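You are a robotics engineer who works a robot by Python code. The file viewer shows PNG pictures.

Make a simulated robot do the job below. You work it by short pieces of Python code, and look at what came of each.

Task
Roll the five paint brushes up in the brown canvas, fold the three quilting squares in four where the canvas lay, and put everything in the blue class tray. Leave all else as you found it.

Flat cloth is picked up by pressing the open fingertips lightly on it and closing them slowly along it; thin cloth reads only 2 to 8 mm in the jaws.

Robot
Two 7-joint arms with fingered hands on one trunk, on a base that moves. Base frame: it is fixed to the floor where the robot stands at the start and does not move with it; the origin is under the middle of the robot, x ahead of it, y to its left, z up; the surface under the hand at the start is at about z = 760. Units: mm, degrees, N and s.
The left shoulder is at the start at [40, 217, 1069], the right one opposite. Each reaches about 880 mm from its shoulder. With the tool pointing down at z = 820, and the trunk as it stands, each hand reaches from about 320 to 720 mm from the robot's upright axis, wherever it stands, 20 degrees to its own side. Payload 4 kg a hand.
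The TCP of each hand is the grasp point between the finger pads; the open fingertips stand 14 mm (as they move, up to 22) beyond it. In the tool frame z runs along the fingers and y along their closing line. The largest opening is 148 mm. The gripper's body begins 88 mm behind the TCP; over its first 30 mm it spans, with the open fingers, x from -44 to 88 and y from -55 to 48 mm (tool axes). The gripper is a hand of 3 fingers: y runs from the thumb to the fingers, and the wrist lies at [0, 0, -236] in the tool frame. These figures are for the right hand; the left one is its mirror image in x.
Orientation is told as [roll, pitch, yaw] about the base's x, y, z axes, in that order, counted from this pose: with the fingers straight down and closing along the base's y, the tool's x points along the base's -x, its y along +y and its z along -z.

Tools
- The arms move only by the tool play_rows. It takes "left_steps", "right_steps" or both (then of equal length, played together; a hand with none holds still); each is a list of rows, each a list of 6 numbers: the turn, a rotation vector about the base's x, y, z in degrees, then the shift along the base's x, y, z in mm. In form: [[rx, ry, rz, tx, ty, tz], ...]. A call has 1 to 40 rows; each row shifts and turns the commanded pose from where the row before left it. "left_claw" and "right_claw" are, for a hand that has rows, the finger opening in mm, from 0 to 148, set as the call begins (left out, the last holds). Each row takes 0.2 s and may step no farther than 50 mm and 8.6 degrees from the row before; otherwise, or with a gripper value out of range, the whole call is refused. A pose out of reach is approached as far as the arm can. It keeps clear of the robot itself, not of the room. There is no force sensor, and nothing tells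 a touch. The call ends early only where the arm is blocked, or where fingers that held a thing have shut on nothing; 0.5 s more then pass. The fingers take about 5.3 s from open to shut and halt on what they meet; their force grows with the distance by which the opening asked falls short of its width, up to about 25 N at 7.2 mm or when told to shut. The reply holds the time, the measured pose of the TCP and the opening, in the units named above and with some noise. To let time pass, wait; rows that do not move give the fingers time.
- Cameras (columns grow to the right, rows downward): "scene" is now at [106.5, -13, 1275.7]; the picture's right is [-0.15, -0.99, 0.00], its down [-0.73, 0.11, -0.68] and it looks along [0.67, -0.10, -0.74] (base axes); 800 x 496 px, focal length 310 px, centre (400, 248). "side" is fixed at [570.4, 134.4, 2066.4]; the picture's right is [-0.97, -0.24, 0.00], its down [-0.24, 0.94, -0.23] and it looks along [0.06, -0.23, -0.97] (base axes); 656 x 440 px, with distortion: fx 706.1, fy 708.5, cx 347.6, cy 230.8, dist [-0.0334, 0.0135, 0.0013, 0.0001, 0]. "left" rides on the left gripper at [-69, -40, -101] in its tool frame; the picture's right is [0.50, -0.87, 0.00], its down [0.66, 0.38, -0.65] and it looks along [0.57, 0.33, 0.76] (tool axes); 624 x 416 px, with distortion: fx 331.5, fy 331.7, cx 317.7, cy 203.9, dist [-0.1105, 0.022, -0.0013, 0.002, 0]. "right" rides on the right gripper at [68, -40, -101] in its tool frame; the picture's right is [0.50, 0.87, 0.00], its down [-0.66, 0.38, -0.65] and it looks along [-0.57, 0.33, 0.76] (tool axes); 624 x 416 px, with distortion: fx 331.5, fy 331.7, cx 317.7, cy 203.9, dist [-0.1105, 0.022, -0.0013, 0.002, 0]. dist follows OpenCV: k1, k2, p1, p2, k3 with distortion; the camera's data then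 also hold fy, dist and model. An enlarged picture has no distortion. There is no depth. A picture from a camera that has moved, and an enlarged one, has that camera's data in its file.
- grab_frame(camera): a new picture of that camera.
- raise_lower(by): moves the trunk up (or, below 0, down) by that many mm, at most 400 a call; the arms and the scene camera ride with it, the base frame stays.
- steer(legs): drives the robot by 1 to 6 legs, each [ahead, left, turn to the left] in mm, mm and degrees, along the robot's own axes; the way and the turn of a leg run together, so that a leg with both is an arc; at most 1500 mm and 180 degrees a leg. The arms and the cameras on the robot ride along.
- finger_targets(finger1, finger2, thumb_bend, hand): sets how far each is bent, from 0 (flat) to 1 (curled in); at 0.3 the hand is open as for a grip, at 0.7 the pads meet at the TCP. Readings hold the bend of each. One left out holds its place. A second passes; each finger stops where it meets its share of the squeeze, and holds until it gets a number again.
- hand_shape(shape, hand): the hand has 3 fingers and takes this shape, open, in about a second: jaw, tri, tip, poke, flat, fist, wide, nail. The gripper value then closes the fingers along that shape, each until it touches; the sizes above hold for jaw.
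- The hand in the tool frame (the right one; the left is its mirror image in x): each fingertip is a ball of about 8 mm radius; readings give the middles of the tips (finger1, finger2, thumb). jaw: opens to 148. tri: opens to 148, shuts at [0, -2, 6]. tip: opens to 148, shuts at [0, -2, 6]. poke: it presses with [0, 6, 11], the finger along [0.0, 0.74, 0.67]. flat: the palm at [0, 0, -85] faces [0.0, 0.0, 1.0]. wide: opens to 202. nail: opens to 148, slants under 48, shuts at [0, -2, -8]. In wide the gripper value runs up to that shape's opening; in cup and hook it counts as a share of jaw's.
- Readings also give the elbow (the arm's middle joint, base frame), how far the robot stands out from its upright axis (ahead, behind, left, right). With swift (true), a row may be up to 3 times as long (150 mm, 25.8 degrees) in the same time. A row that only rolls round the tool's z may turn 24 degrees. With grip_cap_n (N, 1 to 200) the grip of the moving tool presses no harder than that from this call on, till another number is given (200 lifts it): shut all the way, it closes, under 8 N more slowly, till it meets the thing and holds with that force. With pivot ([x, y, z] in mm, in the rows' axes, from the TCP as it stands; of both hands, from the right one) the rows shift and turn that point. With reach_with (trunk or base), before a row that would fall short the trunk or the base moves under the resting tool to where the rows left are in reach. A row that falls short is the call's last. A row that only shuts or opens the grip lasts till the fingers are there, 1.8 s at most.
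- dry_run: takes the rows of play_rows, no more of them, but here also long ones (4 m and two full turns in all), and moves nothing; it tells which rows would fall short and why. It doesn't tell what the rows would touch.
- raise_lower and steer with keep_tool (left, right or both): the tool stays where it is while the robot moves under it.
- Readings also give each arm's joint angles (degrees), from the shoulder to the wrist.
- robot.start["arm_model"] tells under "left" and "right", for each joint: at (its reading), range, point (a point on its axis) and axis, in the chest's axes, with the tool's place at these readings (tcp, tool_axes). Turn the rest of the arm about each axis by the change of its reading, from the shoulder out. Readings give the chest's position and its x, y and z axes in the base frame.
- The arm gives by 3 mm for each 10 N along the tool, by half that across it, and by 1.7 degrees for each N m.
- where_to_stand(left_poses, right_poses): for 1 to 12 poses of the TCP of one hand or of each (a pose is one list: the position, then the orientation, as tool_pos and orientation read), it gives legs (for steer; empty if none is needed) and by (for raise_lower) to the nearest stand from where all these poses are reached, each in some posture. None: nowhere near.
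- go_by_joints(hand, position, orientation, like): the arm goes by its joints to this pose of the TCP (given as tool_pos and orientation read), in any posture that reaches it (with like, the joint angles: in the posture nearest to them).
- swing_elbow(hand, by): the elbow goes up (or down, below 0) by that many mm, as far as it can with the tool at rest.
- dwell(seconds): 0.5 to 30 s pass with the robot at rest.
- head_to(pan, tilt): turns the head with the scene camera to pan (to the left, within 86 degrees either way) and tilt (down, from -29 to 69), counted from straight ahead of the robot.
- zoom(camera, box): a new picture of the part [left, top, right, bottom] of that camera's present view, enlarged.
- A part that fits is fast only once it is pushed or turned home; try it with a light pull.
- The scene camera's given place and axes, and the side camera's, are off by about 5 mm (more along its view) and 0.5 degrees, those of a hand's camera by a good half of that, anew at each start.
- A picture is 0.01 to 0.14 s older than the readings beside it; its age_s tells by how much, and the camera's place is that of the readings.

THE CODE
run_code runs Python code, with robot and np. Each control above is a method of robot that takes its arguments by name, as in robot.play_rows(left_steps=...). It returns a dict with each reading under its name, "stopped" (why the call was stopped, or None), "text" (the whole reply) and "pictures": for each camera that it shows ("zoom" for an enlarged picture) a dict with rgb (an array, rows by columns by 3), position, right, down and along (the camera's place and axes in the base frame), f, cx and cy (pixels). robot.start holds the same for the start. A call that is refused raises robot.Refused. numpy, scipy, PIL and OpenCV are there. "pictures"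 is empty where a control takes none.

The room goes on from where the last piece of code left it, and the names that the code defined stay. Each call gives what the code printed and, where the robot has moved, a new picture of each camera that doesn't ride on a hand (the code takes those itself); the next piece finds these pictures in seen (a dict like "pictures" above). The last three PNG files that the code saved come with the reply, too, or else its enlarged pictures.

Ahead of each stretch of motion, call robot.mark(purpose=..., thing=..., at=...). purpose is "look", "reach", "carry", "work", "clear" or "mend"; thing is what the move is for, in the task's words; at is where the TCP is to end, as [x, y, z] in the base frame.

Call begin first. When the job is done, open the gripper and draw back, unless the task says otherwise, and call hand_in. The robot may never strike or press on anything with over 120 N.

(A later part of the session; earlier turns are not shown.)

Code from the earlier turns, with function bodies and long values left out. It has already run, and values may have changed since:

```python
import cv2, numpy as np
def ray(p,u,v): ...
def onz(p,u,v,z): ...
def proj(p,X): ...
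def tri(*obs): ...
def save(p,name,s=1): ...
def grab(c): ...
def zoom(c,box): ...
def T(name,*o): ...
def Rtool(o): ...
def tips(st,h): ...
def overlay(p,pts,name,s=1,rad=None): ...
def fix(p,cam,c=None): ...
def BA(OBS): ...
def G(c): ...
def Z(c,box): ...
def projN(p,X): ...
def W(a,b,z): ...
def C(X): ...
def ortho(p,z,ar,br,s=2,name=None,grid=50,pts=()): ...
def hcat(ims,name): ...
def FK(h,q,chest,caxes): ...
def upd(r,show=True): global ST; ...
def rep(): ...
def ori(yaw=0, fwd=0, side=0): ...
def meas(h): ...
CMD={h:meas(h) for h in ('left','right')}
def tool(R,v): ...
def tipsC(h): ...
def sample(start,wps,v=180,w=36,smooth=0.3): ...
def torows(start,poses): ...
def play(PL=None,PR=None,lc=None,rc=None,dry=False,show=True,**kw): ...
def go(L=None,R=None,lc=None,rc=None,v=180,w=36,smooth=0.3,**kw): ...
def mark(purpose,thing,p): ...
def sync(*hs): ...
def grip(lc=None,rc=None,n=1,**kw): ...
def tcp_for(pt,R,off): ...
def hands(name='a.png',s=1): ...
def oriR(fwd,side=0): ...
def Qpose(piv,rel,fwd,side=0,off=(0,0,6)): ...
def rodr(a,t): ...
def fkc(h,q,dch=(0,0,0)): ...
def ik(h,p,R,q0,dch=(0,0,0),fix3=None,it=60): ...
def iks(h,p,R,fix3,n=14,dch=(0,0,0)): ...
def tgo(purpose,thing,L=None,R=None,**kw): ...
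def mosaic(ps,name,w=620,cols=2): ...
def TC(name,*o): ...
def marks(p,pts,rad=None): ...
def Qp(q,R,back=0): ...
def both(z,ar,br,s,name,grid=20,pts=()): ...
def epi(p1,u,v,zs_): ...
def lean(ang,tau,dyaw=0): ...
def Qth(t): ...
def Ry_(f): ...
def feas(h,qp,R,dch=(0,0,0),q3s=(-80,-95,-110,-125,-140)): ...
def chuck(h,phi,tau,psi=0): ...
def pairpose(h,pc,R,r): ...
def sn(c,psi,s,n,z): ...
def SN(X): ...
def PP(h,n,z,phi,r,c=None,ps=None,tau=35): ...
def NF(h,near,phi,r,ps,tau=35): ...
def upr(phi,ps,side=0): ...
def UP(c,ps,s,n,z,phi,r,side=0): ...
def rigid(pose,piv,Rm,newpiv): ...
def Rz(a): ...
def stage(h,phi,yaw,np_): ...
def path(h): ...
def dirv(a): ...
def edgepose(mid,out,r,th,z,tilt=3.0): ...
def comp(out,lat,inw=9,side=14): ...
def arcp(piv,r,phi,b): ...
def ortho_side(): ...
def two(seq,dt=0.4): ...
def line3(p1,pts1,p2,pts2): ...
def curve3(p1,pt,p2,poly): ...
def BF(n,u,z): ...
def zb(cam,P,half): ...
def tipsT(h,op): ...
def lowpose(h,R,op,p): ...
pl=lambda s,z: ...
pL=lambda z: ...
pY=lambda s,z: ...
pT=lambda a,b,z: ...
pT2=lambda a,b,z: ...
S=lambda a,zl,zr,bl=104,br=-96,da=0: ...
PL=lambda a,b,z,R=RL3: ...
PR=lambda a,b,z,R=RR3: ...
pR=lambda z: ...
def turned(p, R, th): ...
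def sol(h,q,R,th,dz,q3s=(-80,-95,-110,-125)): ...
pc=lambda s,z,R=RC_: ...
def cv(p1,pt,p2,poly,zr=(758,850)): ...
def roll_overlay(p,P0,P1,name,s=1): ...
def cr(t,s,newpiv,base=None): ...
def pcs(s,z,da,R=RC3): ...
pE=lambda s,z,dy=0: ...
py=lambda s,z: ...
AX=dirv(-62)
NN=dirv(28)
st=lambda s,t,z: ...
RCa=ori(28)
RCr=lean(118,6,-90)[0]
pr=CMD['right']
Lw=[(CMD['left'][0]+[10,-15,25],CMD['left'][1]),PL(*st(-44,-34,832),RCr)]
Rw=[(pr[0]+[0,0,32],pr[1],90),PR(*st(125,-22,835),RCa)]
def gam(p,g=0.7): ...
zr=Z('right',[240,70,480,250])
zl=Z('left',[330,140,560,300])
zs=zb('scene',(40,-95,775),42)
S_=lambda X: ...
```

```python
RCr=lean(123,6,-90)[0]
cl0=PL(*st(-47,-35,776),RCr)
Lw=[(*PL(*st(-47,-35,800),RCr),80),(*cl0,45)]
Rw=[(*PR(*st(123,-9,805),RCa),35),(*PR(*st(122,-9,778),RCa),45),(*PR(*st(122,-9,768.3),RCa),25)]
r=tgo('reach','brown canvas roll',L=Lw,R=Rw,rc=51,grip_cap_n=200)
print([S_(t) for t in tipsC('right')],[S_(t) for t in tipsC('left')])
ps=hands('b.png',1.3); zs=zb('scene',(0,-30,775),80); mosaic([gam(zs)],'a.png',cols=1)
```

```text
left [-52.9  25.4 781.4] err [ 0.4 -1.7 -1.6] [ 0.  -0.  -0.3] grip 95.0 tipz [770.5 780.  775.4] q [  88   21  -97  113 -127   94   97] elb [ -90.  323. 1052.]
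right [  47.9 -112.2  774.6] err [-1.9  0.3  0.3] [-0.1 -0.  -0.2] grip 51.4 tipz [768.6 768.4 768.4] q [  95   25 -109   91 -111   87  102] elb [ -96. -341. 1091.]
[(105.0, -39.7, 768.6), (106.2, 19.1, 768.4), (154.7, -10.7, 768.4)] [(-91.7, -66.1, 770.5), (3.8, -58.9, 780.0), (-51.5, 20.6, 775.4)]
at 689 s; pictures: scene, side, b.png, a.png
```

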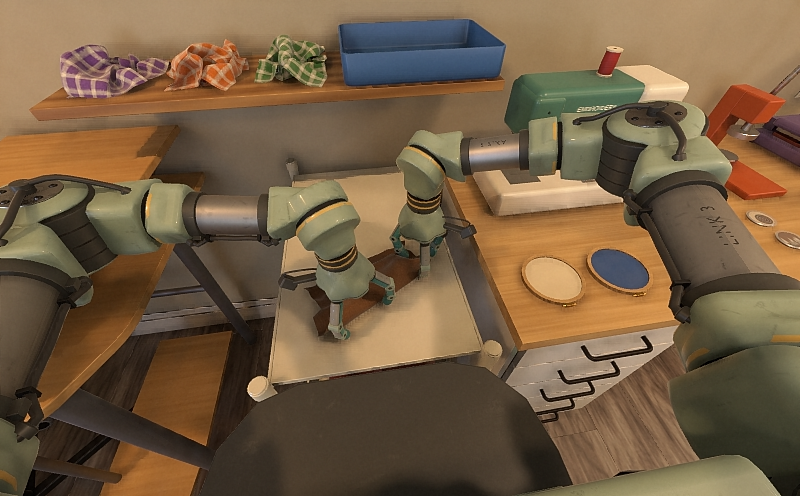

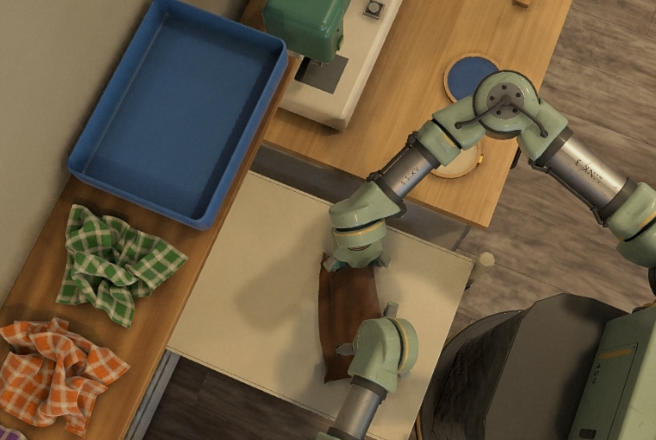

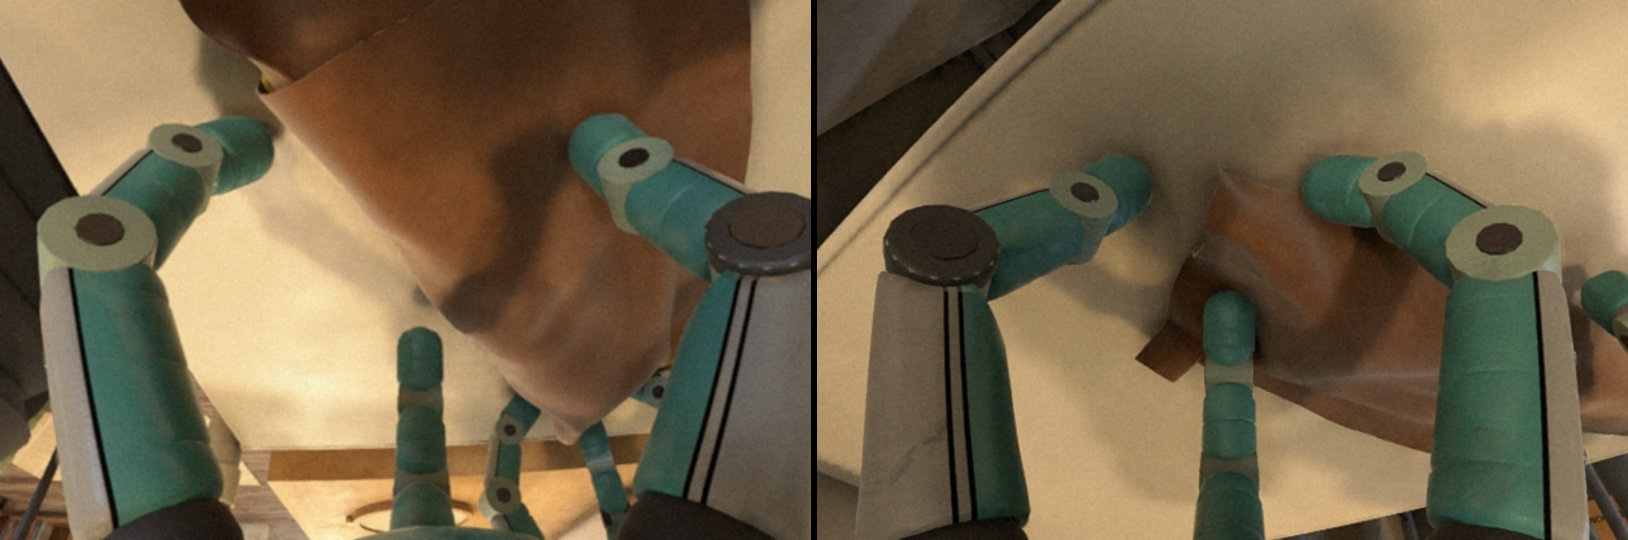

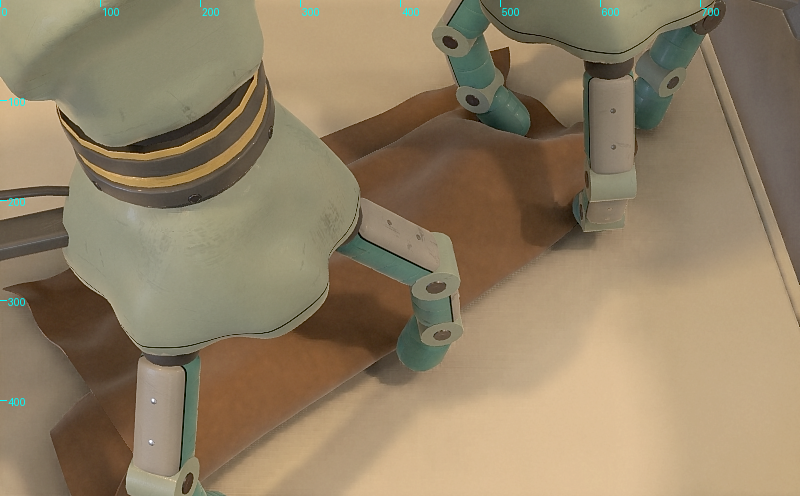

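```python
r=tgo('work','brown canvas roll',R=[(*PR(*st(110.5,-9,768.3),RCa),6.5),('wait',0.3)],rc=0,grip_cap_n=200,smooth=0.1)
print([S_(t) for t in tipsC('right')])
zr=Z('right',[200,70,440,250]); zs=zb('scene',(0,-30,775),80); mosaic([gam(zr),gam(zs)],'a.png')
```

```text
right [  43.6 -102.4  775.9] err [-0.9 -0.2  1.6] [-0.2 -0.1 -0.3] grip 0.0 tipz [769.8 768.3 767.5] q [  95   24 -108   92 -112   87  104] elb [ -94. -335. 1092.]
[(106.1, -16.3, 769.8), (104.1, 0.0, 768.3), (115.7, -9.2, 767.5)]
at 694 s; pictures: scene, side, a.png
```

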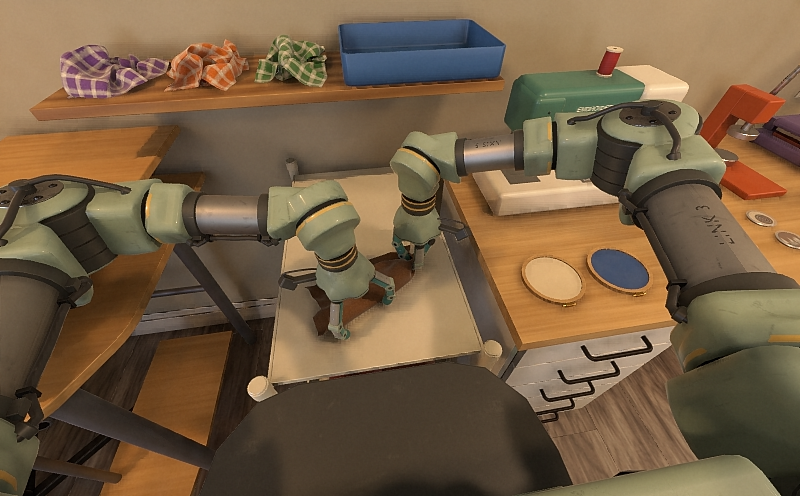

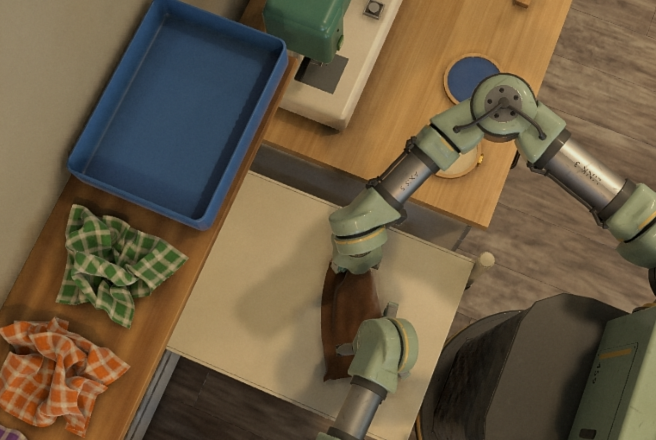

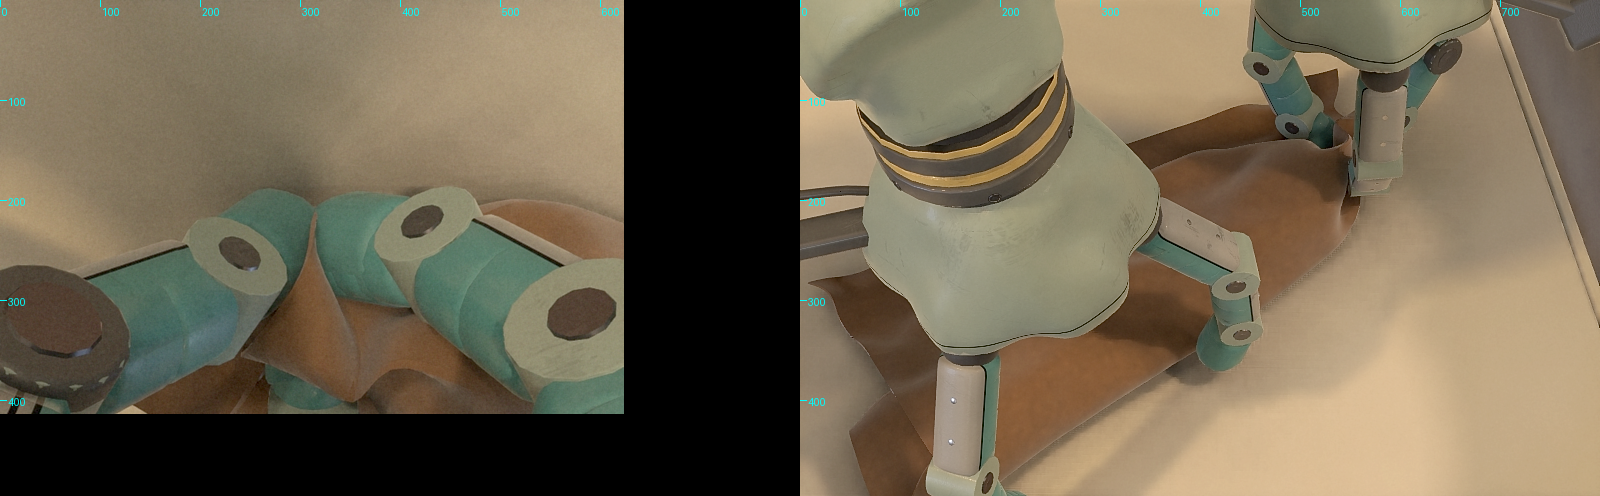

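```python
RCb=lean(-62,12)[0]; RCc=lean(-62,24)[0]
r=tgo('work','brown canvas roll',R=[(*PR(*st(110.5,-9,778),RCa),30),(*PR(*st(110,-9,808),RCb),50)],smooth=0.2)
zr=G('right'); zl=G('left'); zs=zb('scene',(0,-30,775),80); mosaic([gam(zl),gam(zr),gam(zs)],'a.png')
```

```text
right [  43.  -102.2  812.7] err [-1.8  0.7 -1.2] [-0.2 -0.2 -0.3] grip 0.0 tipz [807.7 807.1 804.3] q [  95   29 -102   89 -101   88   94] elb [-105. -365. 1092.]
at 699 s; pictures: scene, side, a.png
```

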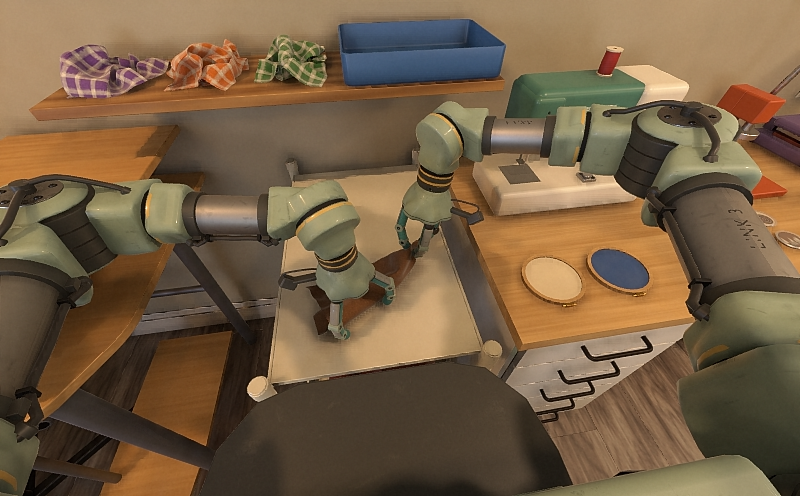

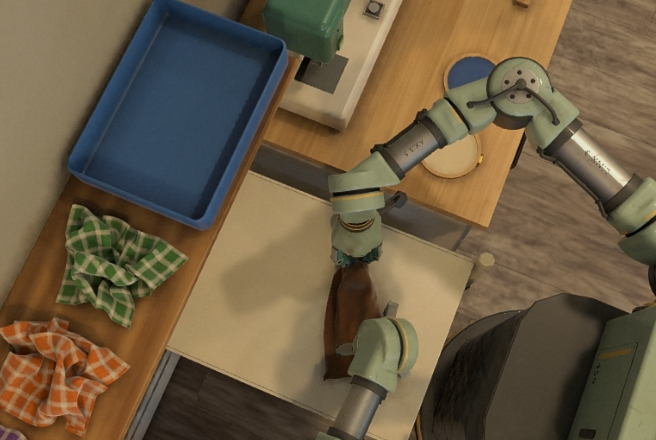

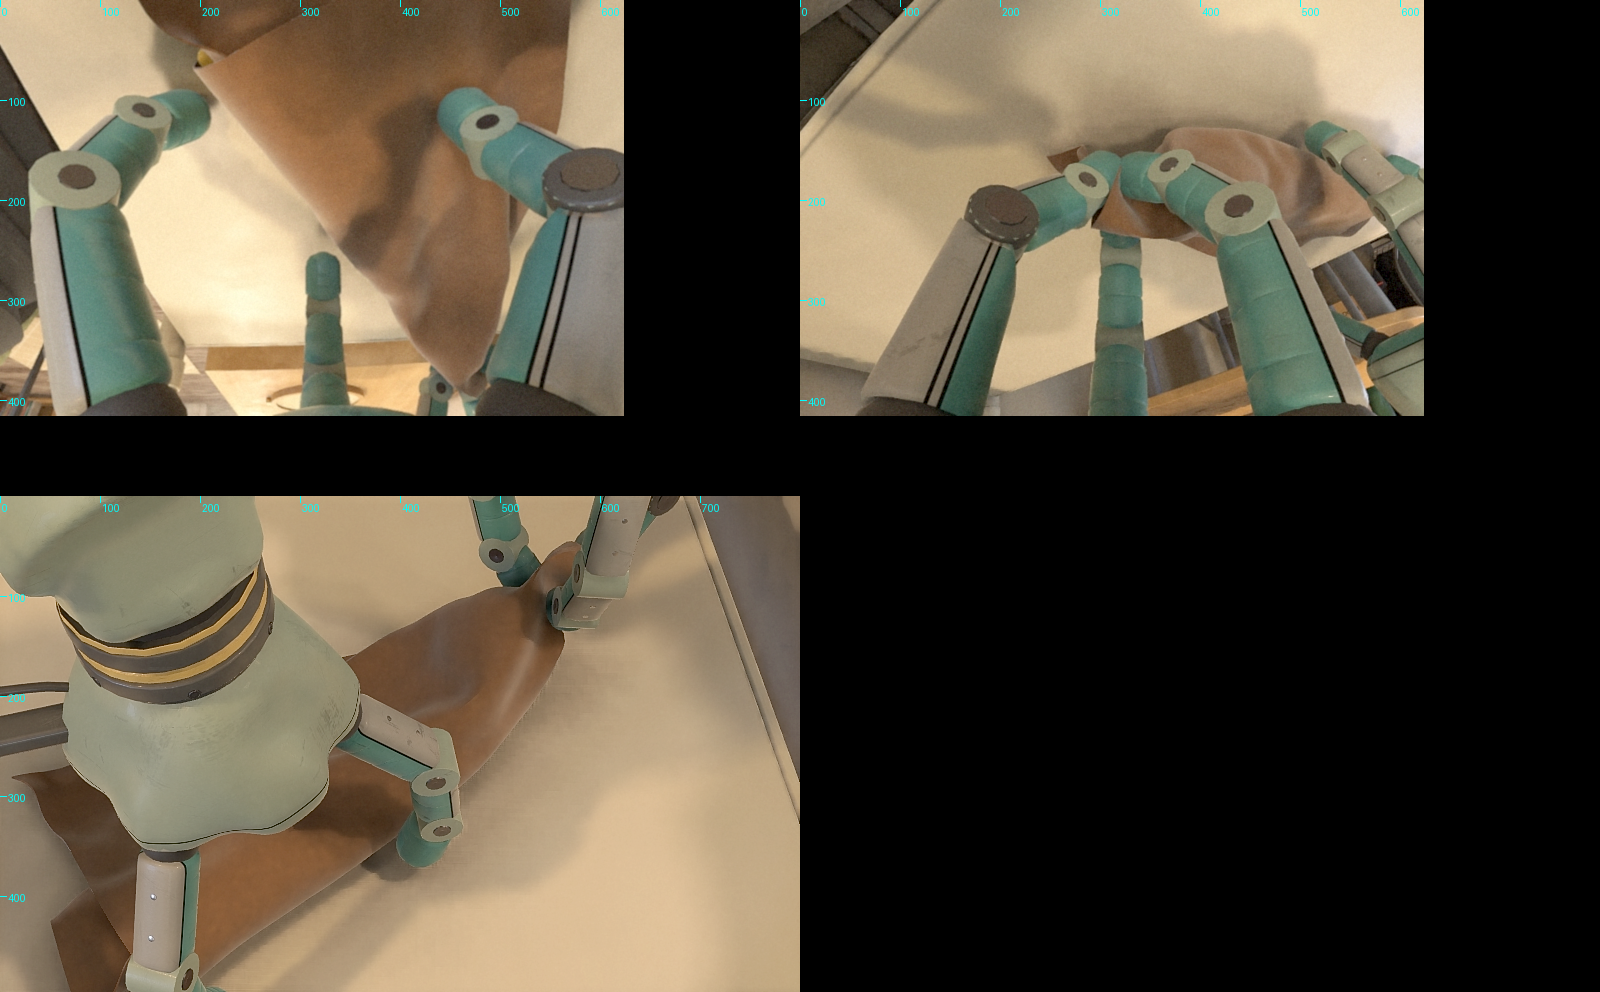

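```python
zr=Z('right',[220,70,560,290]); zd=zb('side',(0,-30,780),70); zl=Z('left',[250,150,560,400]); mosaic([gam(zr),gam(zd),gam(zl)],'a.png')
for uv in [(370,130),(420,128),(480,140),(510,150)]:
    p=G('right'); print(uv,[S_(C(onz(p,*uv,z))) for z in (765,780,795)])
```

```text
(370, 130) [(75.5, -19.3, 765.0), (85.7, -25.7, 780.0), (95.9, -32.1, 795.0)]
(420, 128) [(50.5, -31.7, 765.0), (63.5, -36.7, 780.0), (76.5, -41.7, 795.0)]
(480, 140) [(9.3, -41.3, 765.0), (26.8, -45.3, 780.0), (44.4, -49.3, 795.0)]
(510, 150) [(-17.5, -45.1, 765.0), (3.0, -48.6, 780.0), (23.5, -52.2, 795.0)]
at 703 s; pictures: a.png
```

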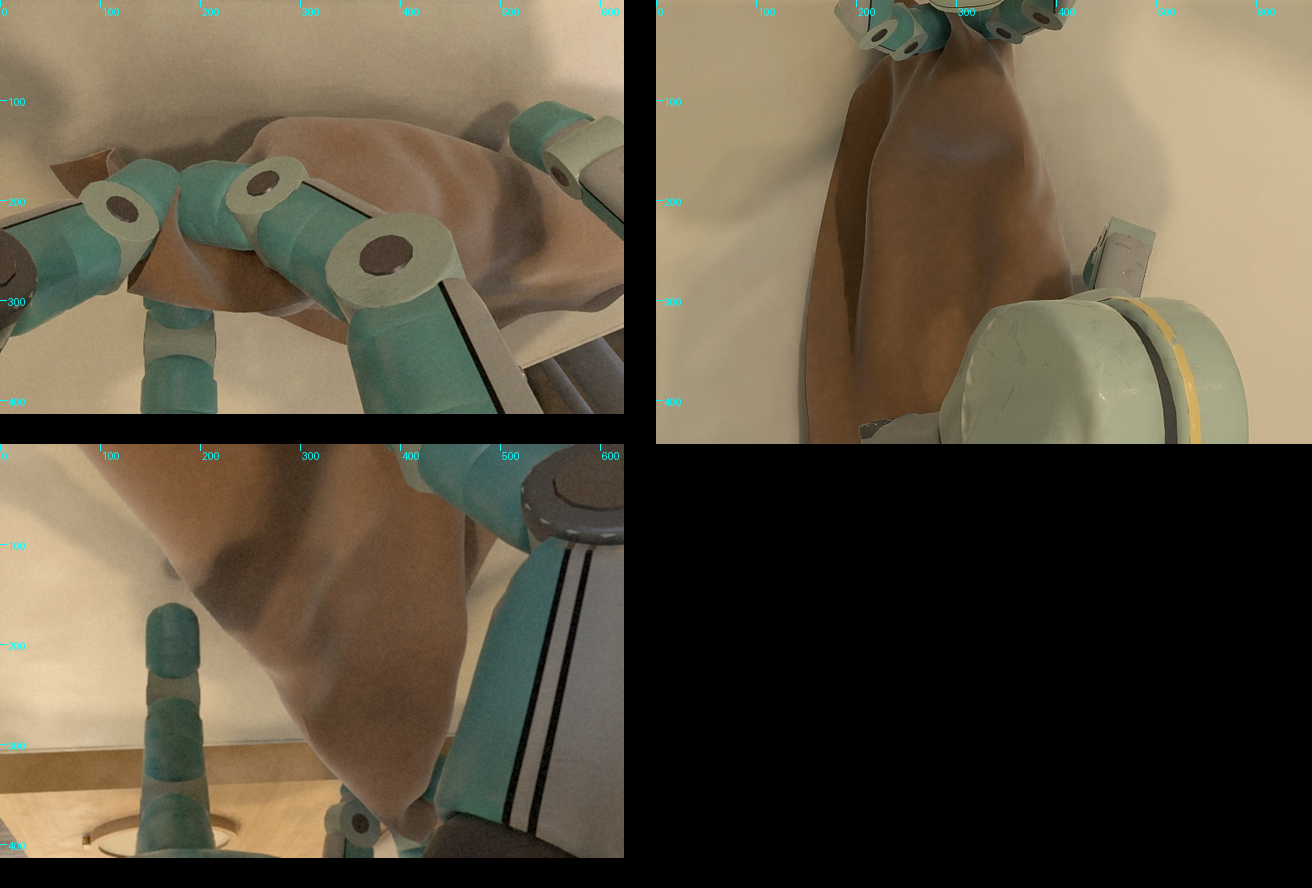

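```python
RCv=ori(123)
r=tgo('work','brown canvas roll',R=[(*PR(*st(106,-9,849),RCc),60)],smooth=0.15,w=24)
Lw=[(*PL(*st(-48,-32,776),RCr),3),(*PL(*st(-48,-28,775),RCr),3.2),(*PL(*st(-48,-27,818),RCv),45)]
mark('work','brown canvas roll',Lw[-1][0]); r=go(L=Lw,lc=24,grip_cap_n=8,smooth=0.2)
zr=G('right'); zl=G('left'); zs=zb('scene',(-20,-10,820),95); zd=zb('side',(-30,10,820),100); mosaic([gam(zl),gam(zr),gam(zs),gam(zd)],'a.png')
```

```text
right [ 41.6 -99.6 853.2] err [-1.9  0.9 -1.3] [-0.1  0.  -0.2] grip 0.0 tipz [849.6 849.7 844.4] q [ 94  32 -97  84 -91  91  83] elb [-114. -382. 1090.]
left [-45.7  29.8 823. ] err [ 0.6 -1.4 -2. ] [-0.3 -0.2  0.3] grip 21.8 tipz [818.8 817.4 817.4] q [  94   19  -96  108 -120  101   92] elb [ -85.  307. 1090.]
at 714 s; pictures: scene, side, a.png
```

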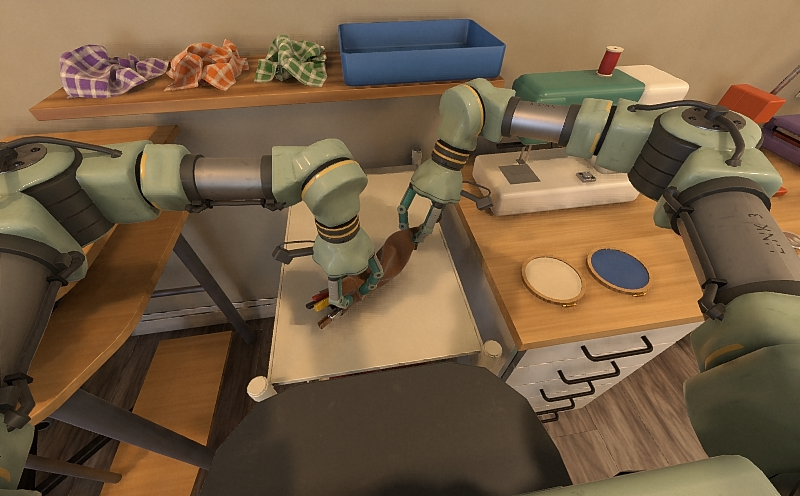

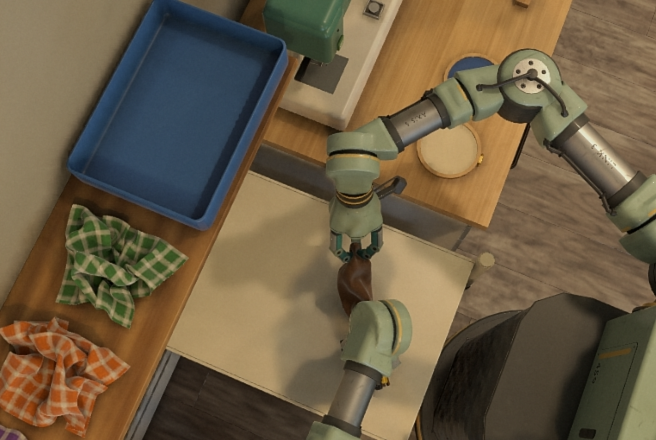

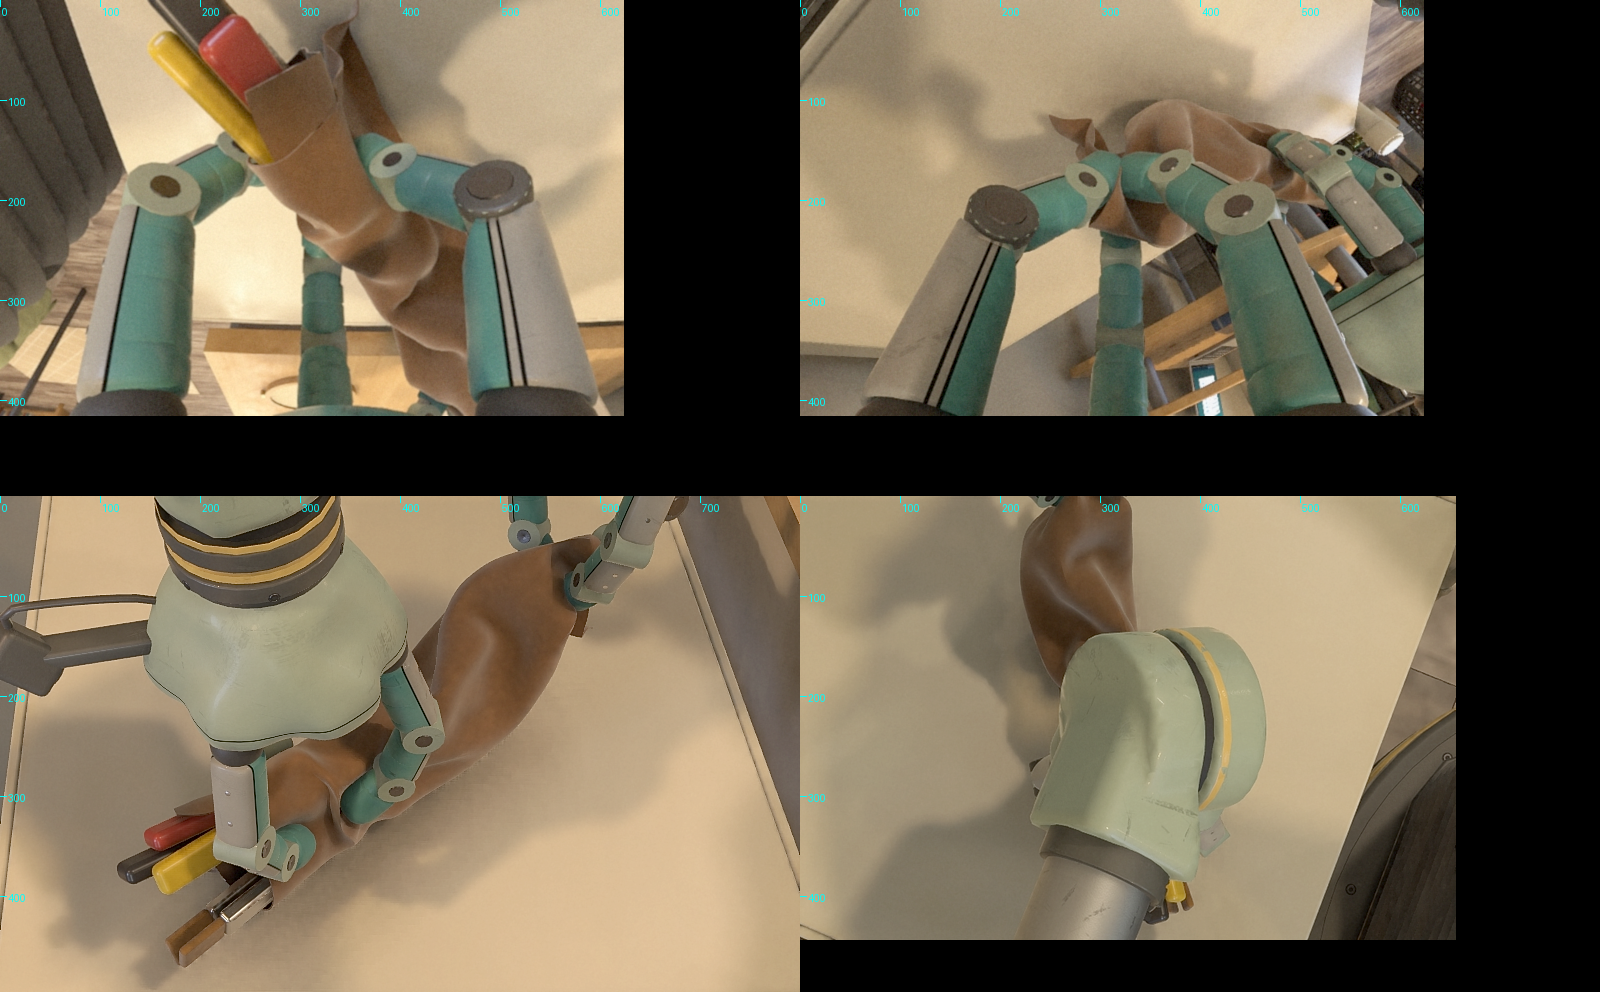

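```python
zl=G('left'); zl2=Z('left',[110,0,410,200]); zs=zb('scene',(-75,70,805),42); zd=zb('side',(-85,105,805),30); zr=Z('right',[300,60,624,276])
mosaic([gam(zl2),gam(zr),gam(zs),gam(zd)],'a.png')
print([S_(t) for t in tipsC('left')],[S_(t) for t in tipsC('right')])
```

```text
[(-62.9, -36.1, 818.8), (-29.2, -36.0, 817.4), (-49.0, -7.8, 817.4)] [(101.8, -15.0, 849.9), (97.8, 0.9, 850.0), (109.1, -9.3, 844.7)]
at 718 s; pictures: a.png
```

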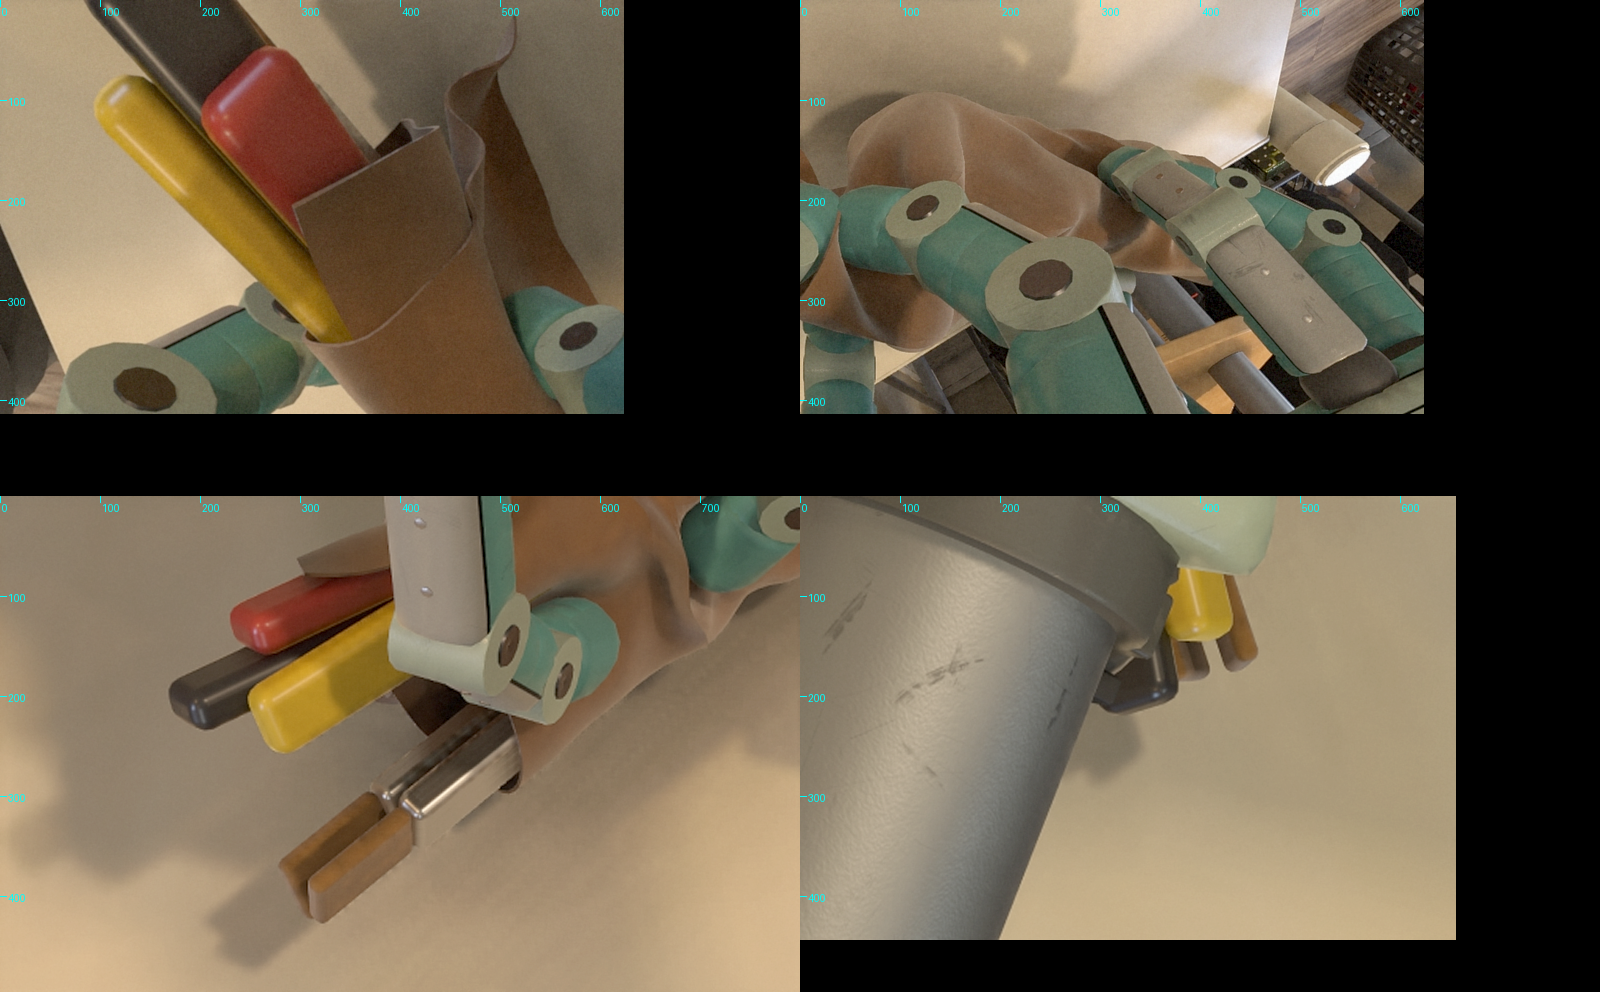

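```python
for nm,o in [('yel',[(zl2,113,97),(zs,268,222),(zd,400,135)]),('blk',[(zs,188,207),(zd,345,205)]),('bristle',[(zs,316,405),(zd,442,165)]),('red',[(zl2,245,82),(zs,250,132)]),('flap',[(zl2,295,207),(zs,298,65)])]:
    X=TC(nm,*o); print('   ',S_(X))
for uv in [(316,420),(412,345),(510,295)]:
    print(uv,[S_(C(onz(zs,*uv,z))) for z in (763,775,790,805)])
for uv in [(345,345),(305,340),(470,225)]:
    print(uv,[S_(C(onz(zl2,*uv,z))) for z in (825,835,845)])
```

```text
yel [-88.5  88.3 841.2] [0.2, 0.8, 0.6]
    (-119.6, -36.7, 841.2)
blk [-84.5 101.4 843. ] [0.7, 0.7]
    (-129.2, -27.0, 843.0)
bristle [-98.3  88.1 795.9] [0.5, 0.5]
    (-123.9, -45.4, 795.9)
red [-71.5  91.1 844.1] [0.6, 0.6]
    (-114.0, -20.4, 844.1)
flap [-65.4  81.1 853.5] [0.3, 0.3]
    (-102.3, -19.7, 853.5)
(316, 420) [(-121.8, -28.7, 763.0), (-122.9, -35.8, 775.0), (-124.3, -44.7, 790.0), (-125.6, -53.6, 805.0)]
(412, 345) [(-99.5, -25.2, 763.0), (-101.1, -32.4, 775.0), (-103.1, -41.5, 790.0), (-105.1, -50.5, 805.0)]
(510, 295) [(-78.7, -26.8, 763.0), (-80.8, -34.0, 775.0), (-83.4, -43.0, 790.0), (-86.0, -52.0, 805.0)]
(345, 345) [(-68.3, -36.7, 825.0), (-73.8, -32.3, 835.0), (-79.2, -27.8, 845.0)]
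(305, 340) [(-72.4, -42.9, 825.0), (-77.5, -37.8, 835.0), (-82.5, -32.8, 845.0)]
(470, 225) [(-80.1, -6.3, 825.0), (-84.4, -4.9, 835.0), (-88.6, -3.6, 845.0)]
at 718 s; pictures: none, as the robot has not moved
```

```python
mark('mend','brown canvas roll',CMD['left'][0]); r=grip(lc=0,n=1,grip_cap_n=7)
zl=G('left'); zs=zb('scene',(-40,20,815),80); zr=Z('right',[300,60,624,276]); zd=zb('side',(-30,10,820),100)
mosaic([gam(zl),gam(zr),gam(zs),gam(zd)],'a.png')
print([S_(t) for t in tipsC('left')])
```

```text
left [-45.6  30.1 822.6] err [ 0.8 -1.1 -2.4] [-0.3 -0.2  0.3] grip 20.2 tipz [819.7 818.7 817.3] q [  94   19  -96  108 -120  101   92] elb [ -85.  308. 1090.]
[(-57.7, -33.1, 819.7), (-35.8, -35.3, 818.7), (-49.3, -9.9, 817.3)]
at 719 s; pictures: scene, side, a.png
```

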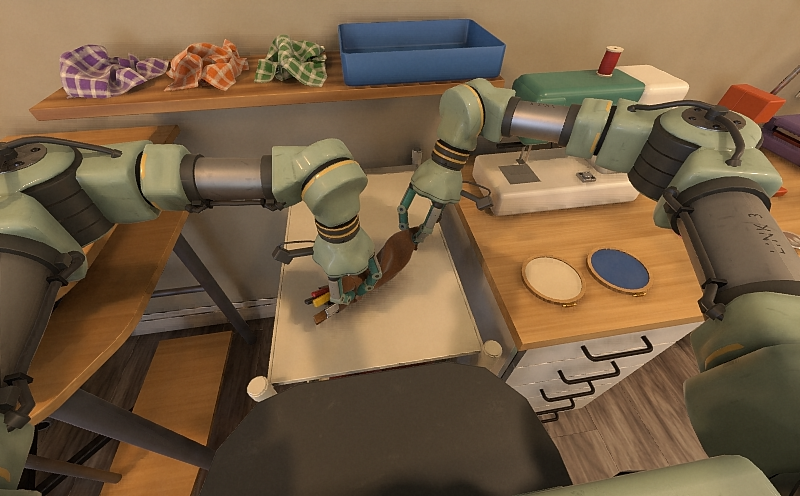

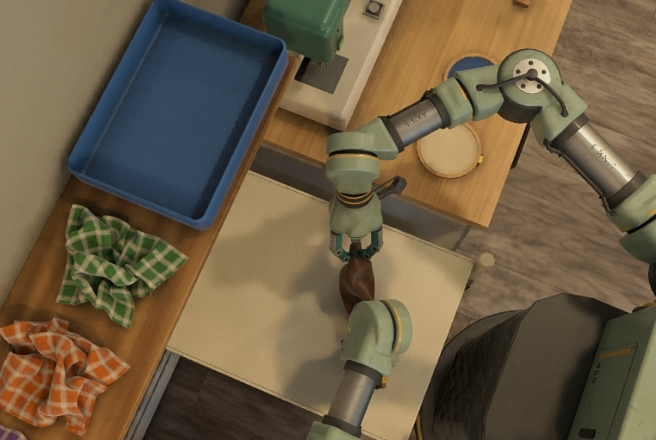

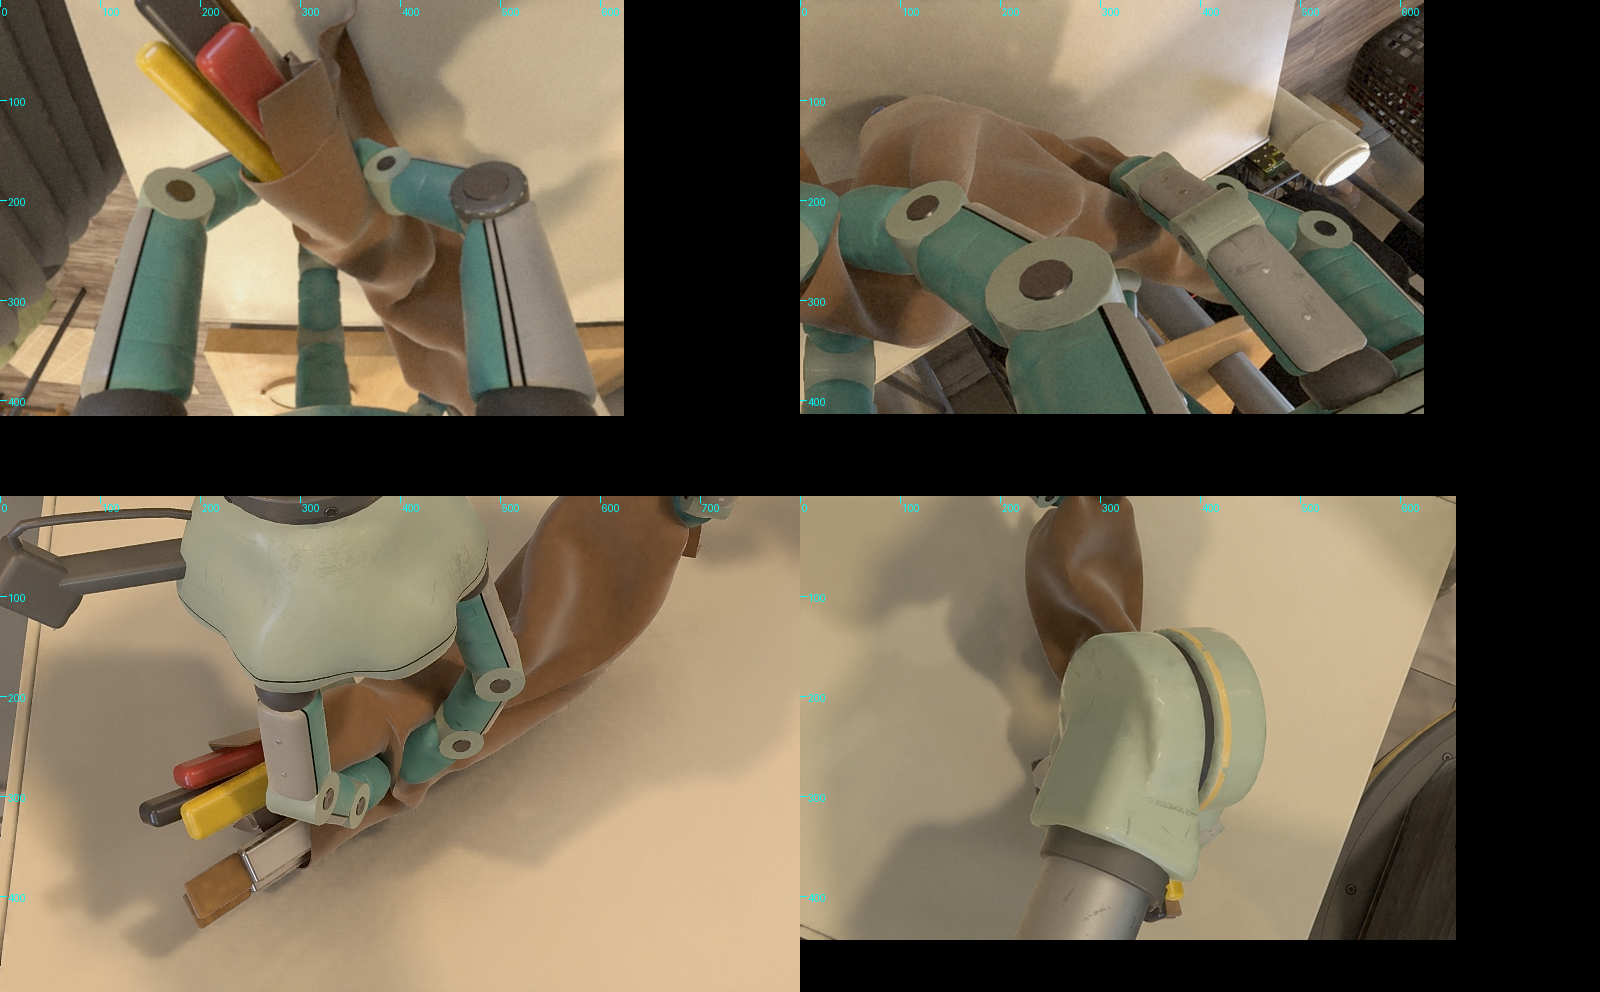

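```python
zr=Z('right',[290,75,410,155]); zs=zb('scene',(-60,50,815),42); zl=Z('left',[130,0,430,200]); zs2=zb('scene',(20,-75,820),42)
mosaic([gam(zr),gam(zl),gam(zs),gam(zs2)],'a.png')
```

```text
at 722 s; pictures: a.png
```

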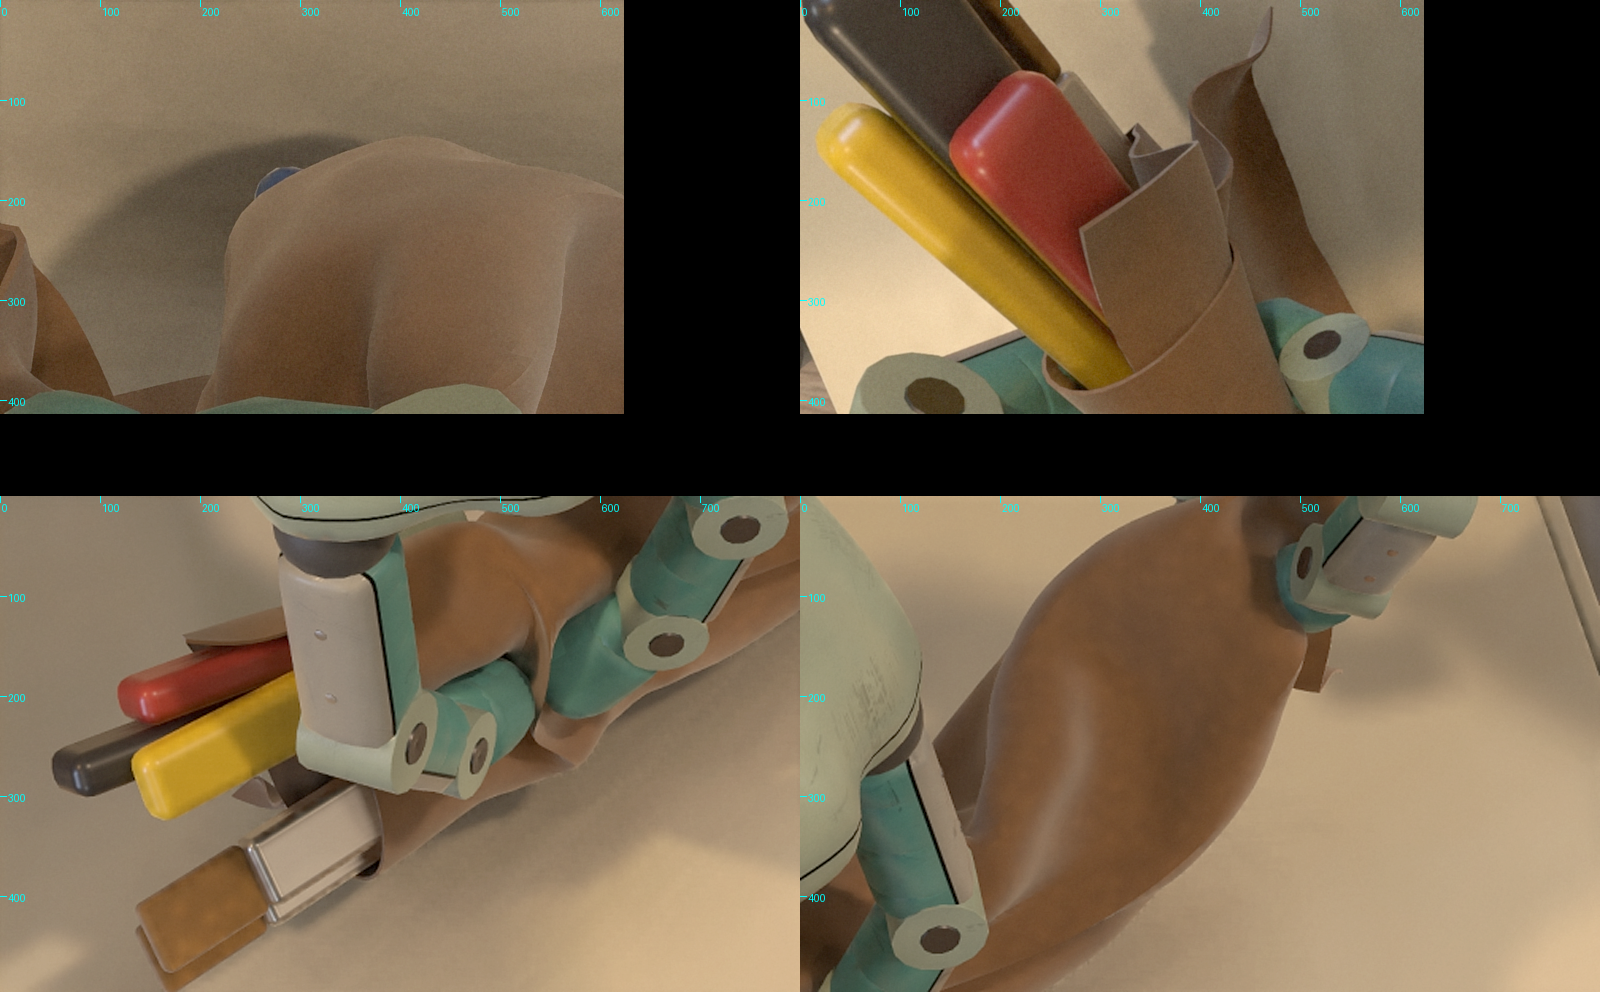

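```python
def ons(p,u,v,s):
    A=C(onz(p,u,v,760)); B=C(onz(p,u,v,900)); k=(s-A@AX)/((B-A)@AX); return A+k*(B-A)
for uv in [(275,178),(410,138),(228,260),(215,380),(620,195)]:
    print(uv,[S_(ons(zr,*uv,s)) for s in (50,60,70,80)])
zd=zb('side',(-85,105,805),30); zd2=zb('side',(20,-60,810),45)
zl3=Z('left',[330,190,570,416])
mosaic([gam(zd),gam(zd2),gam(zl3),gam(G('right'))],'a.png')
```

```text
(275, 178) [(50.0, -6.7, 771.9), (60.0, -11.9, 783.6), (70.0, -17.2, 795.2), (80.0, -22.4, 806.9)]
(410, 138) [(50.0, -23.5, 787.8), (60.0, -27.5, 798.3), (70.0, -31.5, 808.8), (80.0, -35.5, 819.3)]
(228, 260) [(50.0, 5.4, 772.9), (60.0, -0.8, 784.5), (70.0, -6.9, 796.2), (80.0, -13.1, 807.8)]
(215, 380) [(50.0, 16.5, 783.7), (60.0, 9.6, 794.5), (70.0, 2.6, 805.3), (80.0, -4.4, 816.1)]
(620, 195) [(50.0, -36.9, 817.3), (60.0, -39.9, 825.6), (70.0, -42.8, 833.9), (80.0, -45.8, 842.2)]
at 726 s; pictures: a.png
```

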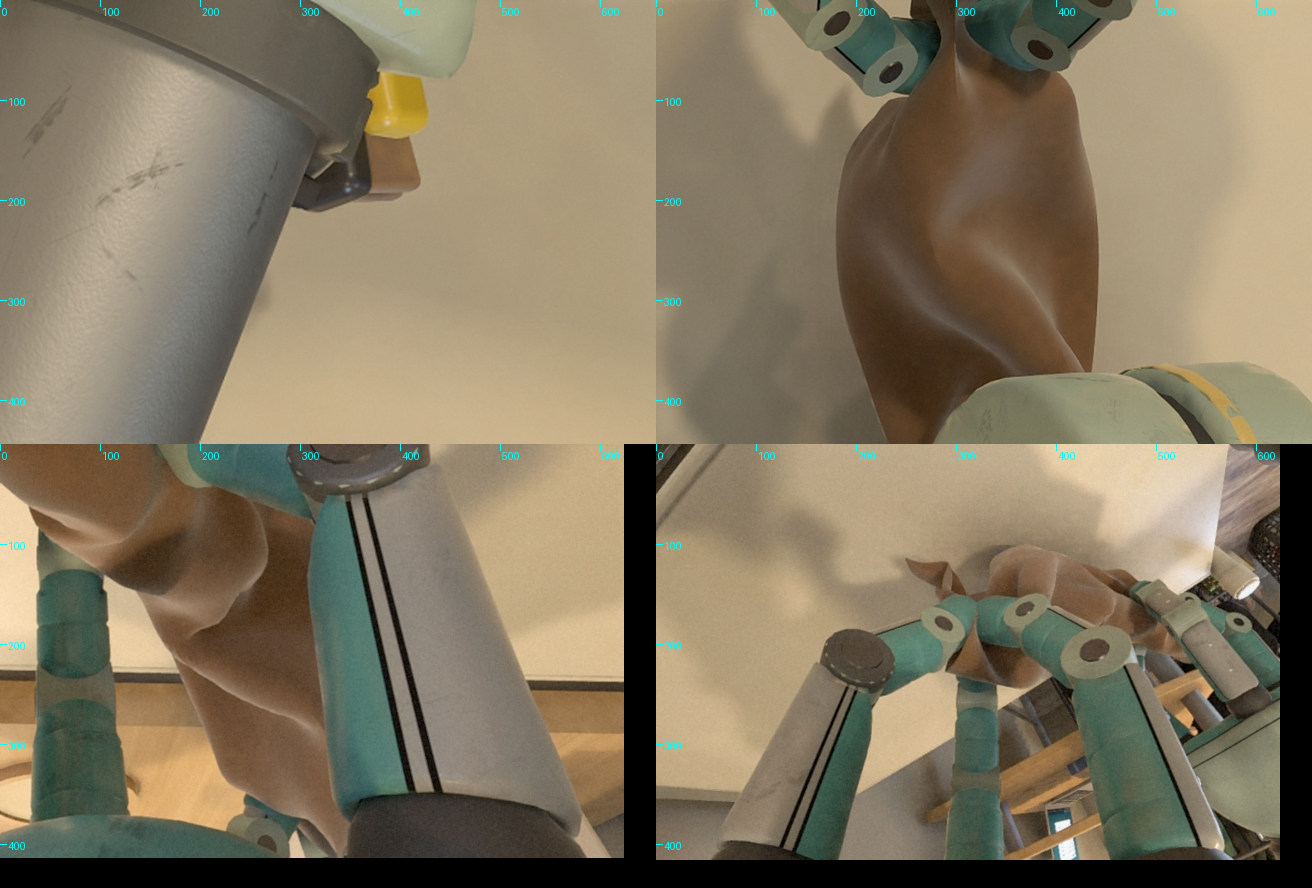

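```python
RCt=lean(-57,20,180-90)[0]
print(tool(RCt,[0,-1,0]),tool(RCt,[0,0,1]))
seq=[(PL(*st(-48,-27,840),lean(-57,5,90)[0]),PR(*st(120,-11,822),RCc),0.7),(PL(*st(-48,-27,886),RCt),PR(*st(106,-11,792),RCc),1.2)]
r=tgo('mend','paint brushes in the roll',**two(seq),smooth=0.3)
def look4(P=(-30,10,840),n='a.png'):
    global zl,zr,zs,zd
    zl=G('left'); zr=G('right'); zs=zb('scene',P,100); zd=zb('side',P,100); mosaic([gam(zl),gam(zr),gam(zs),gam(zd)],n)
look4()
```

```text
[0.8 0.5 0. ] [-0.2  0.3 -0.9]
left [-44.4  28.8 890.6] err [ 0.9 -0.7 -2. ] [-0.1 -0.1 -0.1] grip 16.6 tipz [890.9 883.3 887.3] q [ 106    6 -104   89 -107  119   71] elb [ -85.  226. 1163.]
right [  40.  -101.1  796.3] err [-1.7  0.3 -1.2] [-0.   0.1 -0.1] grip 0.0 tipz [792.7 792.8 787.5] q [ 88  32 -98  84 -93  86  84] elb [-114. -382. 1057.]
at 732 s; pictures: scene, side, a.png
```

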